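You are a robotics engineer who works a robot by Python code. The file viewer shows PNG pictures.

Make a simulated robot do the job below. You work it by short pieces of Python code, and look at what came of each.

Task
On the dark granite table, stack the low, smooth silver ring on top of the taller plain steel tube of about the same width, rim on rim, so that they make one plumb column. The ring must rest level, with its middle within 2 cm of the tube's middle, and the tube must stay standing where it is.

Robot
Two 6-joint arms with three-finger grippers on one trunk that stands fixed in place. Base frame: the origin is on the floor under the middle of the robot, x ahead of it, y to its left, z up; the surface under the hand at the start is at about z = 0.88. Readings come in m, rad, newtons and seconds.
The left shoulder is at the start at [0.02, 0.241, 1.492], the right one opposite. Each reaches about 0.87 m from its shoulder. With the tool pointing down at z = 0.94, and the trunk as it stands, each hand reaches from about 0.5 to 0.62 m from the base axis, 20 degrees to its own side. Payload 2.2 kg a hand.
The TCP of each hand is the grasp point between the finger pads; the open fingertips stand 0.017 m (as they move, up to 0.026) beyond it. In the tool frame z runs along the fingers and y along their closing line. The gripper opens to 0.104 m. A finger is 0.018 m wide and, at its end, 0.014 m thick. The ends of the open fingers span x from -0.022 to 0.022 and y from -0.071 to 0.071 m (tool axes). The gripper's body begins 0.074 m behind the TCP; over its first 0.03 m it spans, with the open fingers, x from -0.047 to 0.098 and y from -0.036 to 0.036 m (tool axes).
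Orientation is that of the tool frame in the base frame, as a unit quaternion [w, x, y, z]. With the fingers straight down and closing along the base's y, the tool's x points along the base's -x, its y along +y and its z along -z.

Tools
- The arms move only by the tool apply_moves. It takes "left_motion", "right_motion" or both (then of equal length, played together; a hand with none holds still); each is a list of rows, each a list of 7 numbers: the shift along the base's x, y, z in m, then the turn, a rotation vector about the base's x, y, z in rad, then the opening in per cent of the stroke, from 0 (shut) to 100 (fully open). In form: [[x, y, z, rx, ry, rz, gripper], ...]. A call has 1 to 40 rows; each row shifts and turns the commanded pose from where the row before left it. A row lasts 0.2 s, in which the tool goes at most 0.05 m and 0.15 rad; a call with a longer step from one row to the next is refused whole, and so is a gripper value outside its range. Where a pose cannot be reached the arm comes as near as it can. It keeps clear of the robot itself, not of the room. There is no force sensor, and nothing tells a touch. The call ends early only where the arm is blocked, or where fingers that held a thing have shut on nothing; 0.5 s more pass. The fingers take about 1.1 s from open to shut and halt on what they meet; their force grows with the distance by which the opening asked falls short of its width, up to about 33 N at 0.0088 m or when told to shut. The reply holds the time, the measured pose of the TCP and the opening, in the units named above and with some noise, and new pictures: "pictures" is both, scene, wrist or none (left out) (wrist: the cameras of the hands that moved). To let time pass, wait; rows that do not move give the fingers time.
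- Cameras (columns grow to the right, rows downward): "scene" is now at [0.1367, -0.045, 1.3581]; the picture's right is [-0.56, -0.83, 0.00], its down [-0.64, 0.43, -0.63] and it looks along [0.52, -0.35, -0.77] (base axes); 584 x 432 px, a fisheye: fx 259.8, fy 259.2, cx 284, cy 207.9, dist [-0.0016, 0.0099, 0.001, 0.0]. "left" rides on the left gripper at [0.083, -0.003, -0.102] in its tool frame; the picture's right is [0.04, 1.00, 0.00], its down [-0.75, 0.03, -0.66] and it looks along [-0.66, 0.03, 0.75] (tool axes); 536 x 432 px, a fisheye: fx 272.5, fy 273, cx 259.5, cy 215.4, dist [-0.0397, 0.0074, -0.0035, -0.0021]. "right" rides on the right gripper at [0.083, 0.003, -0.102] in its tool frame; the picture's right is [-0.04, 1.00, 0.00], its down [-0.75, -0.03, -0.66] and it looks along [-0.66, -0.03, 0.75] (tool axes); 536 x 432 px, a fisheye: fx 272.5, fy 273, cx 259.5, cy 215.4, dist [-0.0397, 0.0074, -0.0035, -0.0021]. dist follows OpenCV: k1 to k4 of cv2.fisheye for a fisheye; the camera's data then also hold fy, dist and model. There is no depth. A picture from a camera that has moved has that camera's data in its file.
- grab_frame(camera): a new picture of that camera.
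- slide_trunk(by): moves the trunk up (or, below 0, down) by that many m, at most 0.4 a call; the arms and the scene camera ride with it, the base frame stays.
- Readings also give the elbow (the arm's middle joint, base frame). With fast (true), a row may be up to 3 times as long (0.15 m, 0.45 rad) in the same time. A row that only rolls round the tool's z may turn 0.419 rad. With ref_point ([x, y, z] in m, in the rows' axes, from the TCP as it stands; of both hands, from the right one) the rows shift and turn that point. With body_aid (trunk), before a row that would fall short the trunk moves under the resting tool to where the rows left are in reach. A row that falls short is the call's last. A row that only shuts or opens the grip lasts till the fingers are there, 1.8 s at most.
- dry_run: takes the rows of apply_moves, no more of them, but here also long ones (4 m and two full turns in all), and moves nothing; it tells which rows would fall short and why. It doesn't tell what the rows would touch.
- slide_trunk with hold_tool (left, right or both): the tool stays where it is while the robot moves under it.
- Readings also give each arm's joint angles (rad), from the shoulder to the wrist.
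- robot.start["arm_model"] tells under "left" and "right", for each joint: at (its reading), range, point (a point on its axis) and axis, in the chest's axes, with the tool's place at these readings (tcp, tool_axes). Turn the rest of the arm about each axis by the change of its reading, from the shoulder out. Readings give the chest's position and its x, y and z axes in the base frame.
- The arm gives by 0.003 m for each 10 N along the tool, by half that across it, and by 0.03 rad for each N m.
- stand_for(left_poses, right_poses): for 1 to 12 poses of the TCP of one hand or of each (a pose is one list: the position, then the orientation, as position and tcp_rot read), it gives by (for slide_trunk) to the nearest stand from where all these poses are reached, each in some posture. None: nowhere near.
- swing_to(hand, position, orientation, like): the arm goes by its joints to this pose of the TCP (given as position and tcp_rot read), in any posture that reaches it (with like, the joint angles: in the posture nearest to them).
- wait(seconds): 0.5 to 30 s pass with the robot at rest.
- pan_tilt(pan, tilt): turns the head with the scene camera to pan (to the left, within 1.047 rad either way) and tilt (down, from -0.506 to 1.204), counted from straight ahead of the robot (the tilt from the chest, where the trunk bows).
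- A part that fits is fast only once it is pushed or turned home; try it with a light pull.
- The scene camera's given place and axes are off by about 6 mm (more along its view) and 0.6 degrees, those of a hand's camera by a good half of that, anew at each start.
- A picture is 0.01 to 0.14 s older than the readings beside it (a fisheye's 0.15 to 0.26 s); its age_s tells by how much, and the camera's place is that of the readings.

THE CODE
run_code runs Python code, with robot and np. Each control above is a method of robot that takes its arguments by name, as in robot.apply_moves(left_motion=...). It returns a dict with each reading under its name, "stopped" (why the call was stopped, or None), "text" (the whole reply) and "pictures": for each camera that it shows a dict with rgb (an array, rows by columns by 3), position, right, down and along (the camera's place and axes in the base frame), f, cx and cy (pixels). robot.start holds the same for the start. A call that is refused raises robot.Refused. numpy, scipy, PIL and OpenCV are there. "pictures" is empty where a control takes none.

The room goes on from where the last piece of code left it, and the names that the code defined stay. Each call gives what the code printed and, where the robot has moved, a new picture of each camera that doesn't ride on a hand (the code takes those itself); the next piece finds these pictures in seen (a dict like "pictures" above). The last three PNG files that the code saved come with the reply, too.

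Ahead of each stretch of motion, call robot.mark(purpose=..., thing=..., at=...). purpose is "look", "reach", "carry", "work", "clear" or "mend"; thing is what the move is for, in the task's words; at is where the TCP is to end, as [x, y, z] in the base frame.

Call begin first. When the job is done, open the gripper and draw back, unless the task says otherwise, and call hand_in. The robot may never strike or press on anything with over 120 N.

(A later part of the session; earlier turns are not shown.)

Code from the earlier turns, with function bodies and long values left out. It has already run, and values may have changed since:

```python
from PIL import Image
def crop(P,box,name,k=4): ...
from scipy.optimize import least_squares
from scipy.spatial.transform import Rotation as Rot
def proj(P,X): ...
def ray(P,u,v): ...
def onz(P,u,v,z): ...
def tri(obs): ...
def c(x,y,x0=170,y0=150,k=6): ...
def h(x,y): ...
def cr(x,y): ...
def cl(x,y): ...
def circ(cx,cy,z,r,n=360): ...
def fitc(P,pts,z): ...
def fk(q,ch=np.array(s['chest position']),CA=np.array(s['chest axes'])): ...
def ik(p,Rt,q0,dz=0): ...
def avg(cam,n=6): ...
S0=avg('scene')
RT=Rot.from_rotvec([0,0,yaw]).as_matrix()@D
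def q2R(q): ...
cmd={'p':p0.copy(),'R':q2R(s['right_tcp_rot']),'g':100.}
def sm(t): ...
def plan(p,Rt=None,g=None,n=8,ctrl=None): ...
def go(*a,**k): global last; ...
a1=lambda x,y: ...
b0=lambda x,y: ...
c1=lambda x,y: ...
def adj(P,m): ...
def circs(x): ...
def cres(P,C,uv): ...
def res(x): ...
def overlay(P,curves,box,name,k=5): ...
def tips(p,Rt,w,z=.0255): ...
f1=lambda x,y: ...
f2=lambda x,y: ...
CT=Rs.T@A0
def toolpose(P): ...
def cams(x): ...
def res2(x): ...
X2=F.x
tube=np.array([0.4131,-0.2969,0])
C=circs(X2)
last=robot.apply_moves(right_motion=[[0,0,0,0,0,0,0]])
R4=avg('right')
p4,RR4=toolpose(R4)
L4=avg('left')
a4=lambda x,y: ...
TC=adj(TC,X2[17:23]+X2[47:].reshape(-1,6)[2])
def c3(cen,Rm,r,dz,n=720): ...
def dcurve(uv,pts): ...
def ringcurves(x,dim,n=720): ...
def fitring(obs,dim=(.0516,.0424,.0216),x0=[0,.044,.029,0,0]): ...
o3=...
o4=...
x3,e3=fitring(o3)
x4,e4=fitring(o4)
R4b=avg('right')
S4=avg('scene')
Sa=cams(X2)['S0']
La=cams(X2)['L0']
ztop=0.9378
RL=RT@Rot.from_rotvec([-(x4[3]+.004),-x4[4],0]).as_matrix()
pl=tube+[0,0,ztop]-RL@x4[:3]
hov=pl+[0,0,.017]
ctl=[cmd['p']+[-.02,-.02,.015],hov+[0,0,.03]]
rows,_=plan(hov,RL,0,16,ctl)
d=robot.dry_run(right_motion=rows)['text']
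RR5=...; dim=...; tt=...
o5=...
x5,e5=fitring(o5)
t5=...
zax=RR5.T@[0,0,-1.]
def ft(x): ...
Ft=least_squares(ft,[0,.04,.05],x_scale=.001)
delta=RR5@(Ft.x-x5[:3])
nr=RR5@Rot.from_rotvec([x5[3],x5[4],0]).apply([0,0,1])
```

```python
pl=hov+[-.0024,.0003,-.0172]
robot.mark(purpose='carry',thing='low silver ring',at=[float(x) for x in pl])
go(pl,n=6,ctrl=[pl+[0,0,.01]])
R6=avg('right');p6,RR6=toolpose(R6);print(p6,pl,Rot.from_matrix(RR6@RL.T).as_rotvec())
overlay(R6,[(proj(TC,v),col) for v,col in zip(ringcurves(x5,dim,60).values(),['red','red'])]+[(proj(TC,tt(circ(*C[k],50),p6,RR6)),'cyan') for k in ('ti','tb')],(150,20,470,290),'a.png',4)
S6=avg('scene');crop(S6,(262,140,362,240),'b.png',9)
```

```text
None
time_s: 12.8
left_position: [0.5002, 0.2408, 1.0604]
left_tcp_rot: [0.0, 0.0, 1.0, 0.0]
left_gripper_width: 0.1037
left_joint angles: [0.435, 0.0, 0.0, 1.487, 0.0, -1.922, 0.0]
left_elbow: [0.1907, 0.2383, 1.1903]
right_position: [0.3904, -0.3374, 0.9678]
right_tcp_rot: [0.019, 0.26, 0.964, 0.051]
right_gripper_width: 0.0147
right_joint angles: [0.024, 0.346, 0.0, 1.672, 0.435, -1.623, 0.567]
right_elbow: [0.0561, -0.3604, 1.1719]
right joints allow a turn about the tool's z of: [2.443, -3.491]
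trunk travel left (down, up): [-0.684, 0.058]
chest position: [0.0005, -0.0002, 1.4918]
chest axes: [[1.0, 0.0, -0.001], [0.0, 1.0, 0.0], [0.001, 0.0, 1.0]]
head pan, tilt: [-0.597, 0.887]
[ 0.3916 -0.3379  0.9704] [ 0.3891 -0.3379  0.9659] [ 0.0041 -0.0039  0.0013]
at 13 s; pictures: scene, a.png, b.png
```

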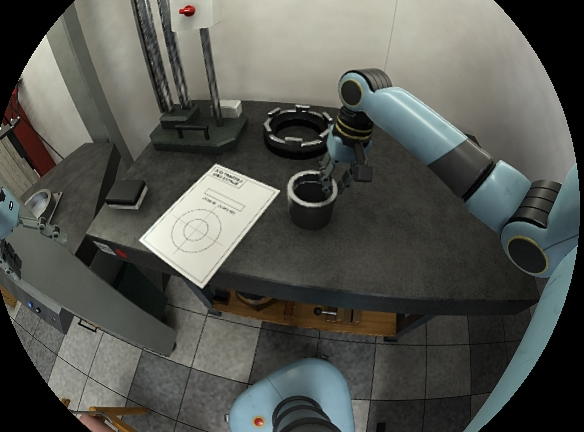

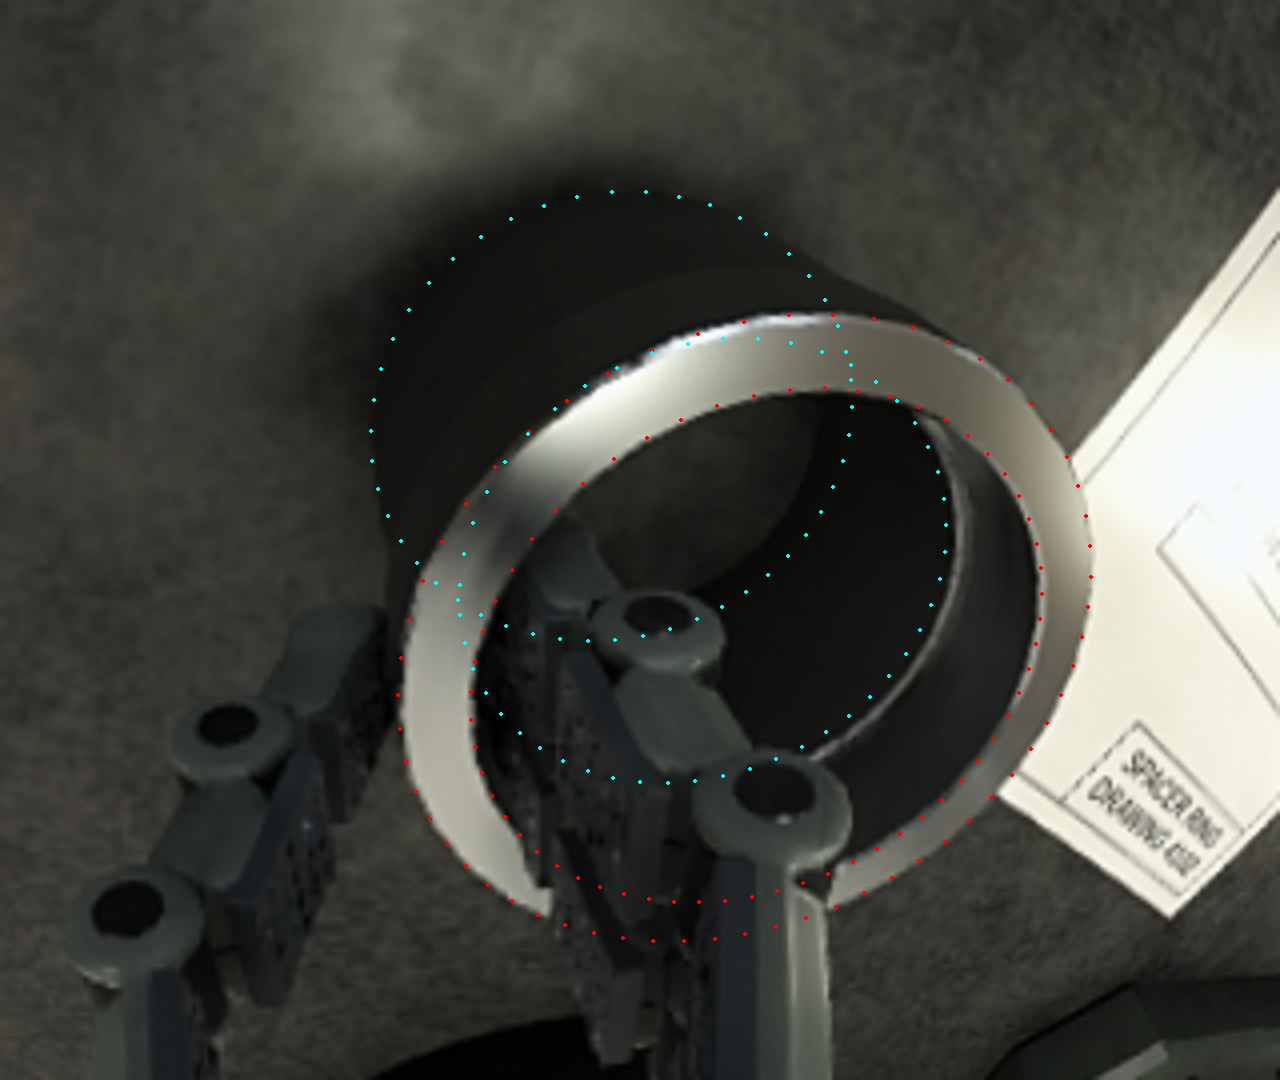

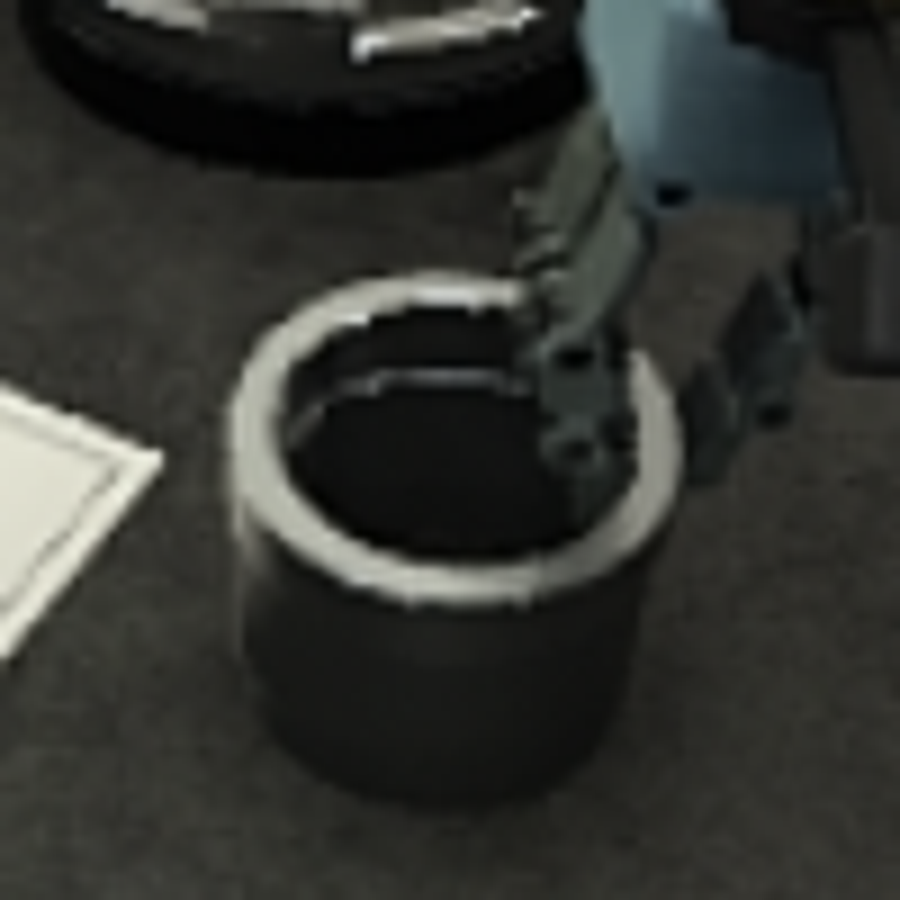

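```python
end=np.array([0.425,-0.40,1.075])
rows,st=plan(end,RT,40,10,[pl+[0,0,.07],pl+[0,0,.10]])
z=pl[2]
for r in rows:
    z+=r[2];r[6]=float(np.clip(40+60*(z-pl[2]-.06)/.04,40,100))
rows=[[0,0,0,0,0,0,20],[0,0,0,0,0,0,40]]+rows
d=robot.dry_run(right_motion=rows)['text'];print(d);print(np.c_[np.cumsum(np.array(rows)[:,:3],0),np.array(rows)[:,6]])
if 'every row is in reach' in d:
    robot.mark(purpose='clear',thing='low silver ring',at=[float(x) for x in end])
    last=robot.apply_moves(right_motion=rows);cmd.update(p=end,R=RT,g=100);print(last['stopped'],last['text'])
    R7=avg('right');S7=avg('scene')
    Image.fromarray(R7['rgb']).resize((1072,864),Image.BICUBIC).save('a.png')
    tx,ty,tz,_=C['to']
    overlay(S7,[(proj(Sa,circ(tx,ty,tz+.0216,r,40)),'red') for r in dim[:2]]+[(proj(Sa,circ(*C['tb'],40)),'cyan')],(262,140,362,240),'b.png',9)
    Image.fromarray(np.clip(np.abs(S7['img']-S0['img'])*4,0,255).astype(np.uint8)).resize((1168,864)).save('c.png')
```

```text
every row is in reach
[[  0.       0.       0.      20.    ]
 [  0.       0.       0.      40.    ]
 [  0.      -0.       0.0058  40.    ]
 [  0.      -0.0001   0.0206  40.    ]
 [  0.0004  -0.0006   0.04    40.    ]
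 [  0.0016  -0.0027   0.0599  40.    ]
 [  0.0045  -0.0078   0.0774  66.0749]
 [  0.0098  -0.0169   0.0909  86.3192]
 [  0.0173  -0.0299   0.1001 100.    ]
 [  0.0258  -0.0447   0.1055 100.    ]
 [  0.033   -0.057    0.1083 100.    ]
 [  0.0359  -0.0621   0.1091 100.    ]]
None time_s: 16.4
left_position: [0.5002, 0.2407, 1.0604]
left_tcp_rot: [0.0, 0.0, 1.0, 0.0]
left_gripper_width: 0.1037
left_joint angles: [0.435, 0.0, 0.0, 1.487, 0.0, -1.922, 0.0]
left_elbow: [0.1907, 0.2383, 1.1903]
right_position: [0.4245, -0.4007, 1.0767]
right_tcp_rot: [0.0, 0.259, 0.966, 0.0]
right_gripper_width: 0.1038
right_joint angles: [0.227, 0.506, 0.0, 1.709, 0.529, -1.916, 0.595]
right_elbow: [0.116, -0.4053, 1.206]
right joints allow a turn about the tool's z of: [2.269, -3.491]
trunk travel left (down, up): [-0.684, 0.058]
chest position: [0.0005, -0.0003, 1.4917]
chest axes: [[1.0, 0.0, -0.0011], [0.0, 1.0, 0.0001], [0.0011, -0.0001, 1.0]]
head pan, tilt: [-0.597, 0.887]
at 16 s; pictures: scene, a.png, b.png, c.png
```

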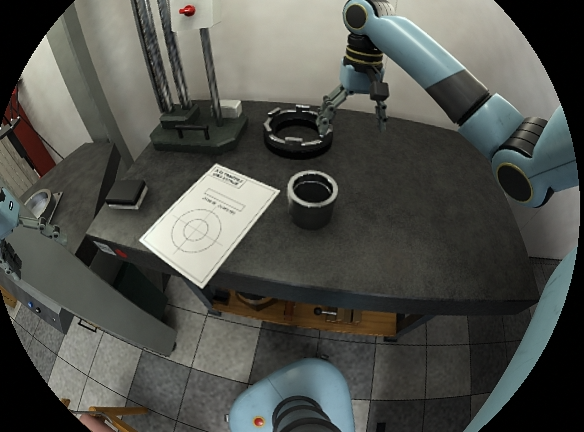

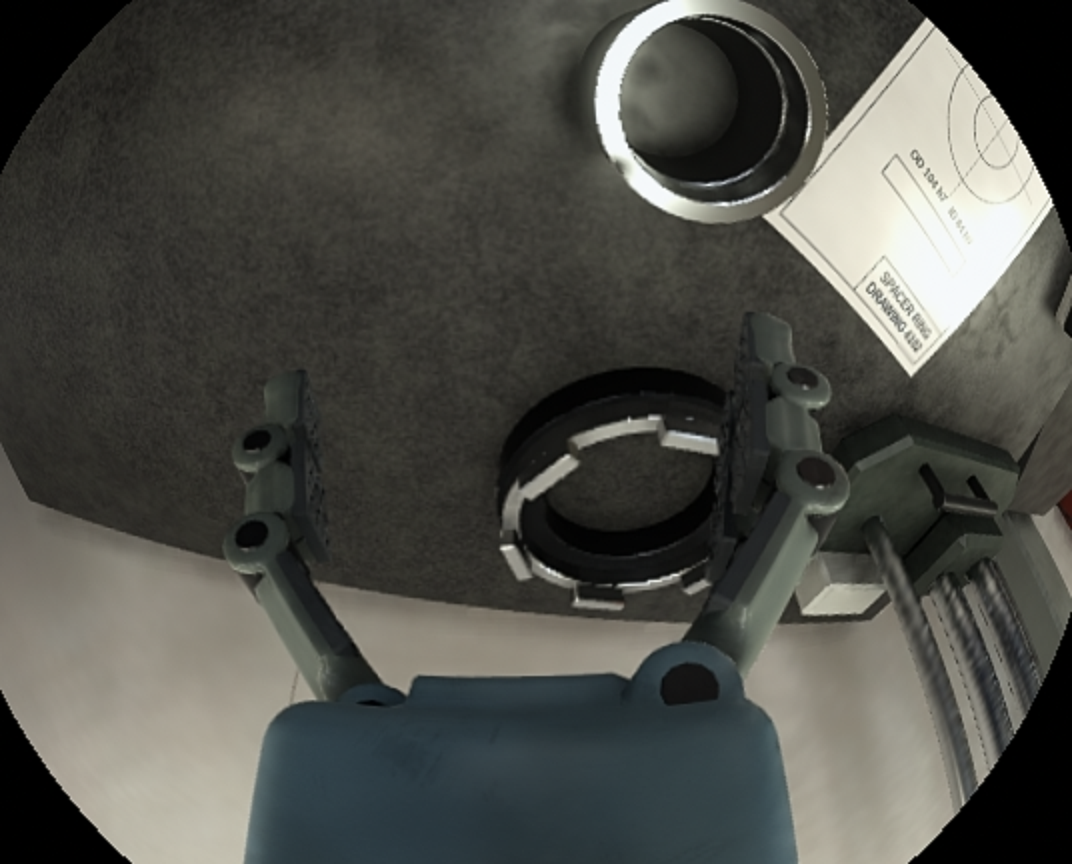

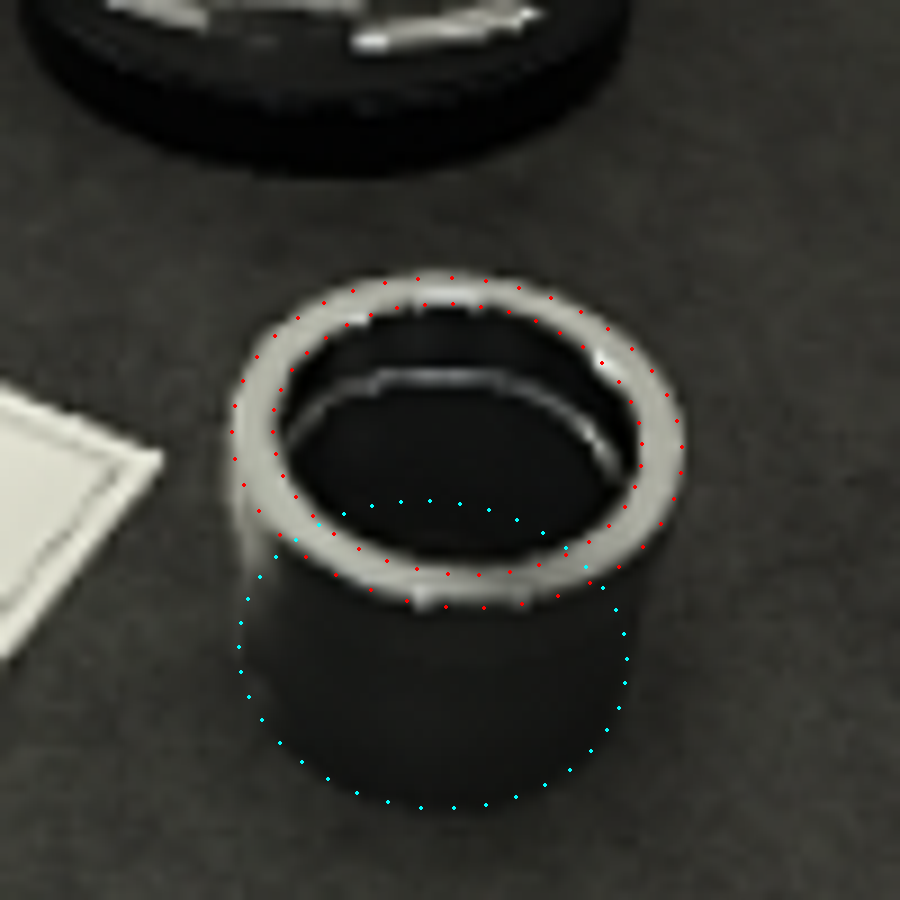

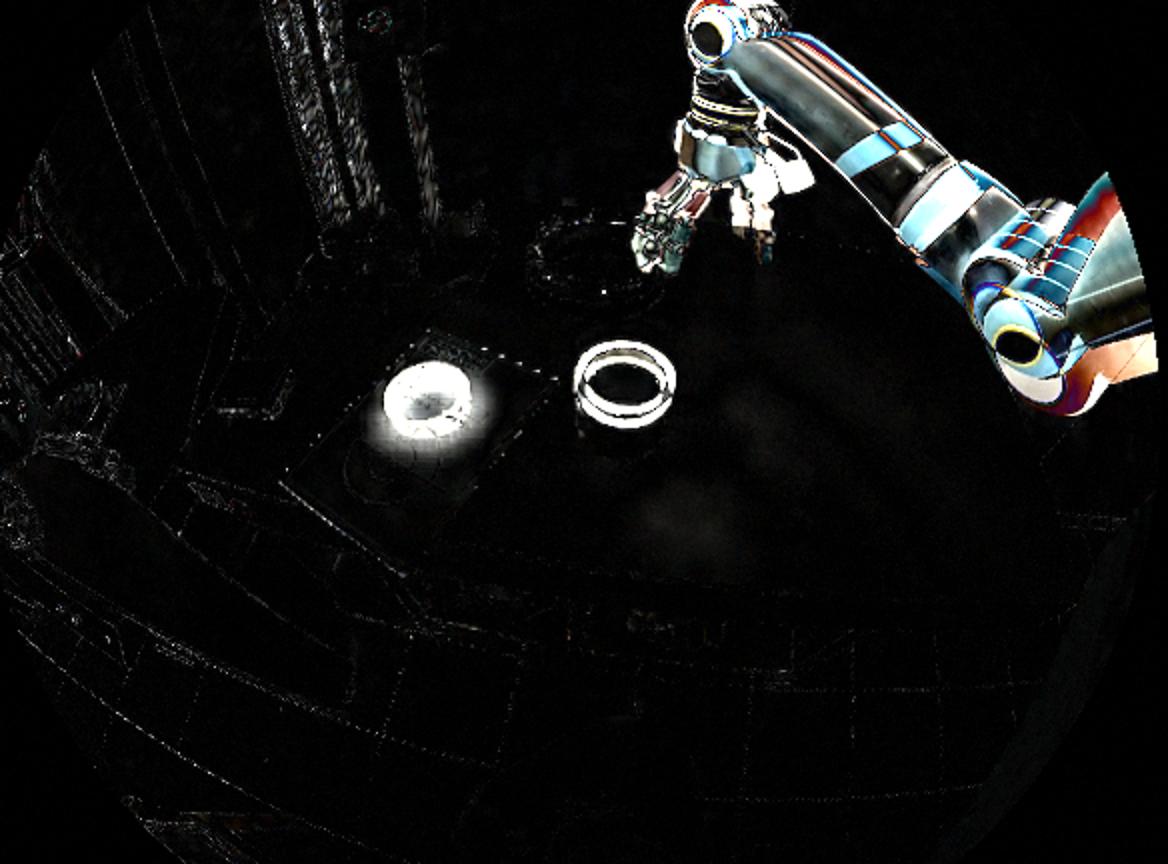

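Request:
hand_in()

```text
Handed in.
```

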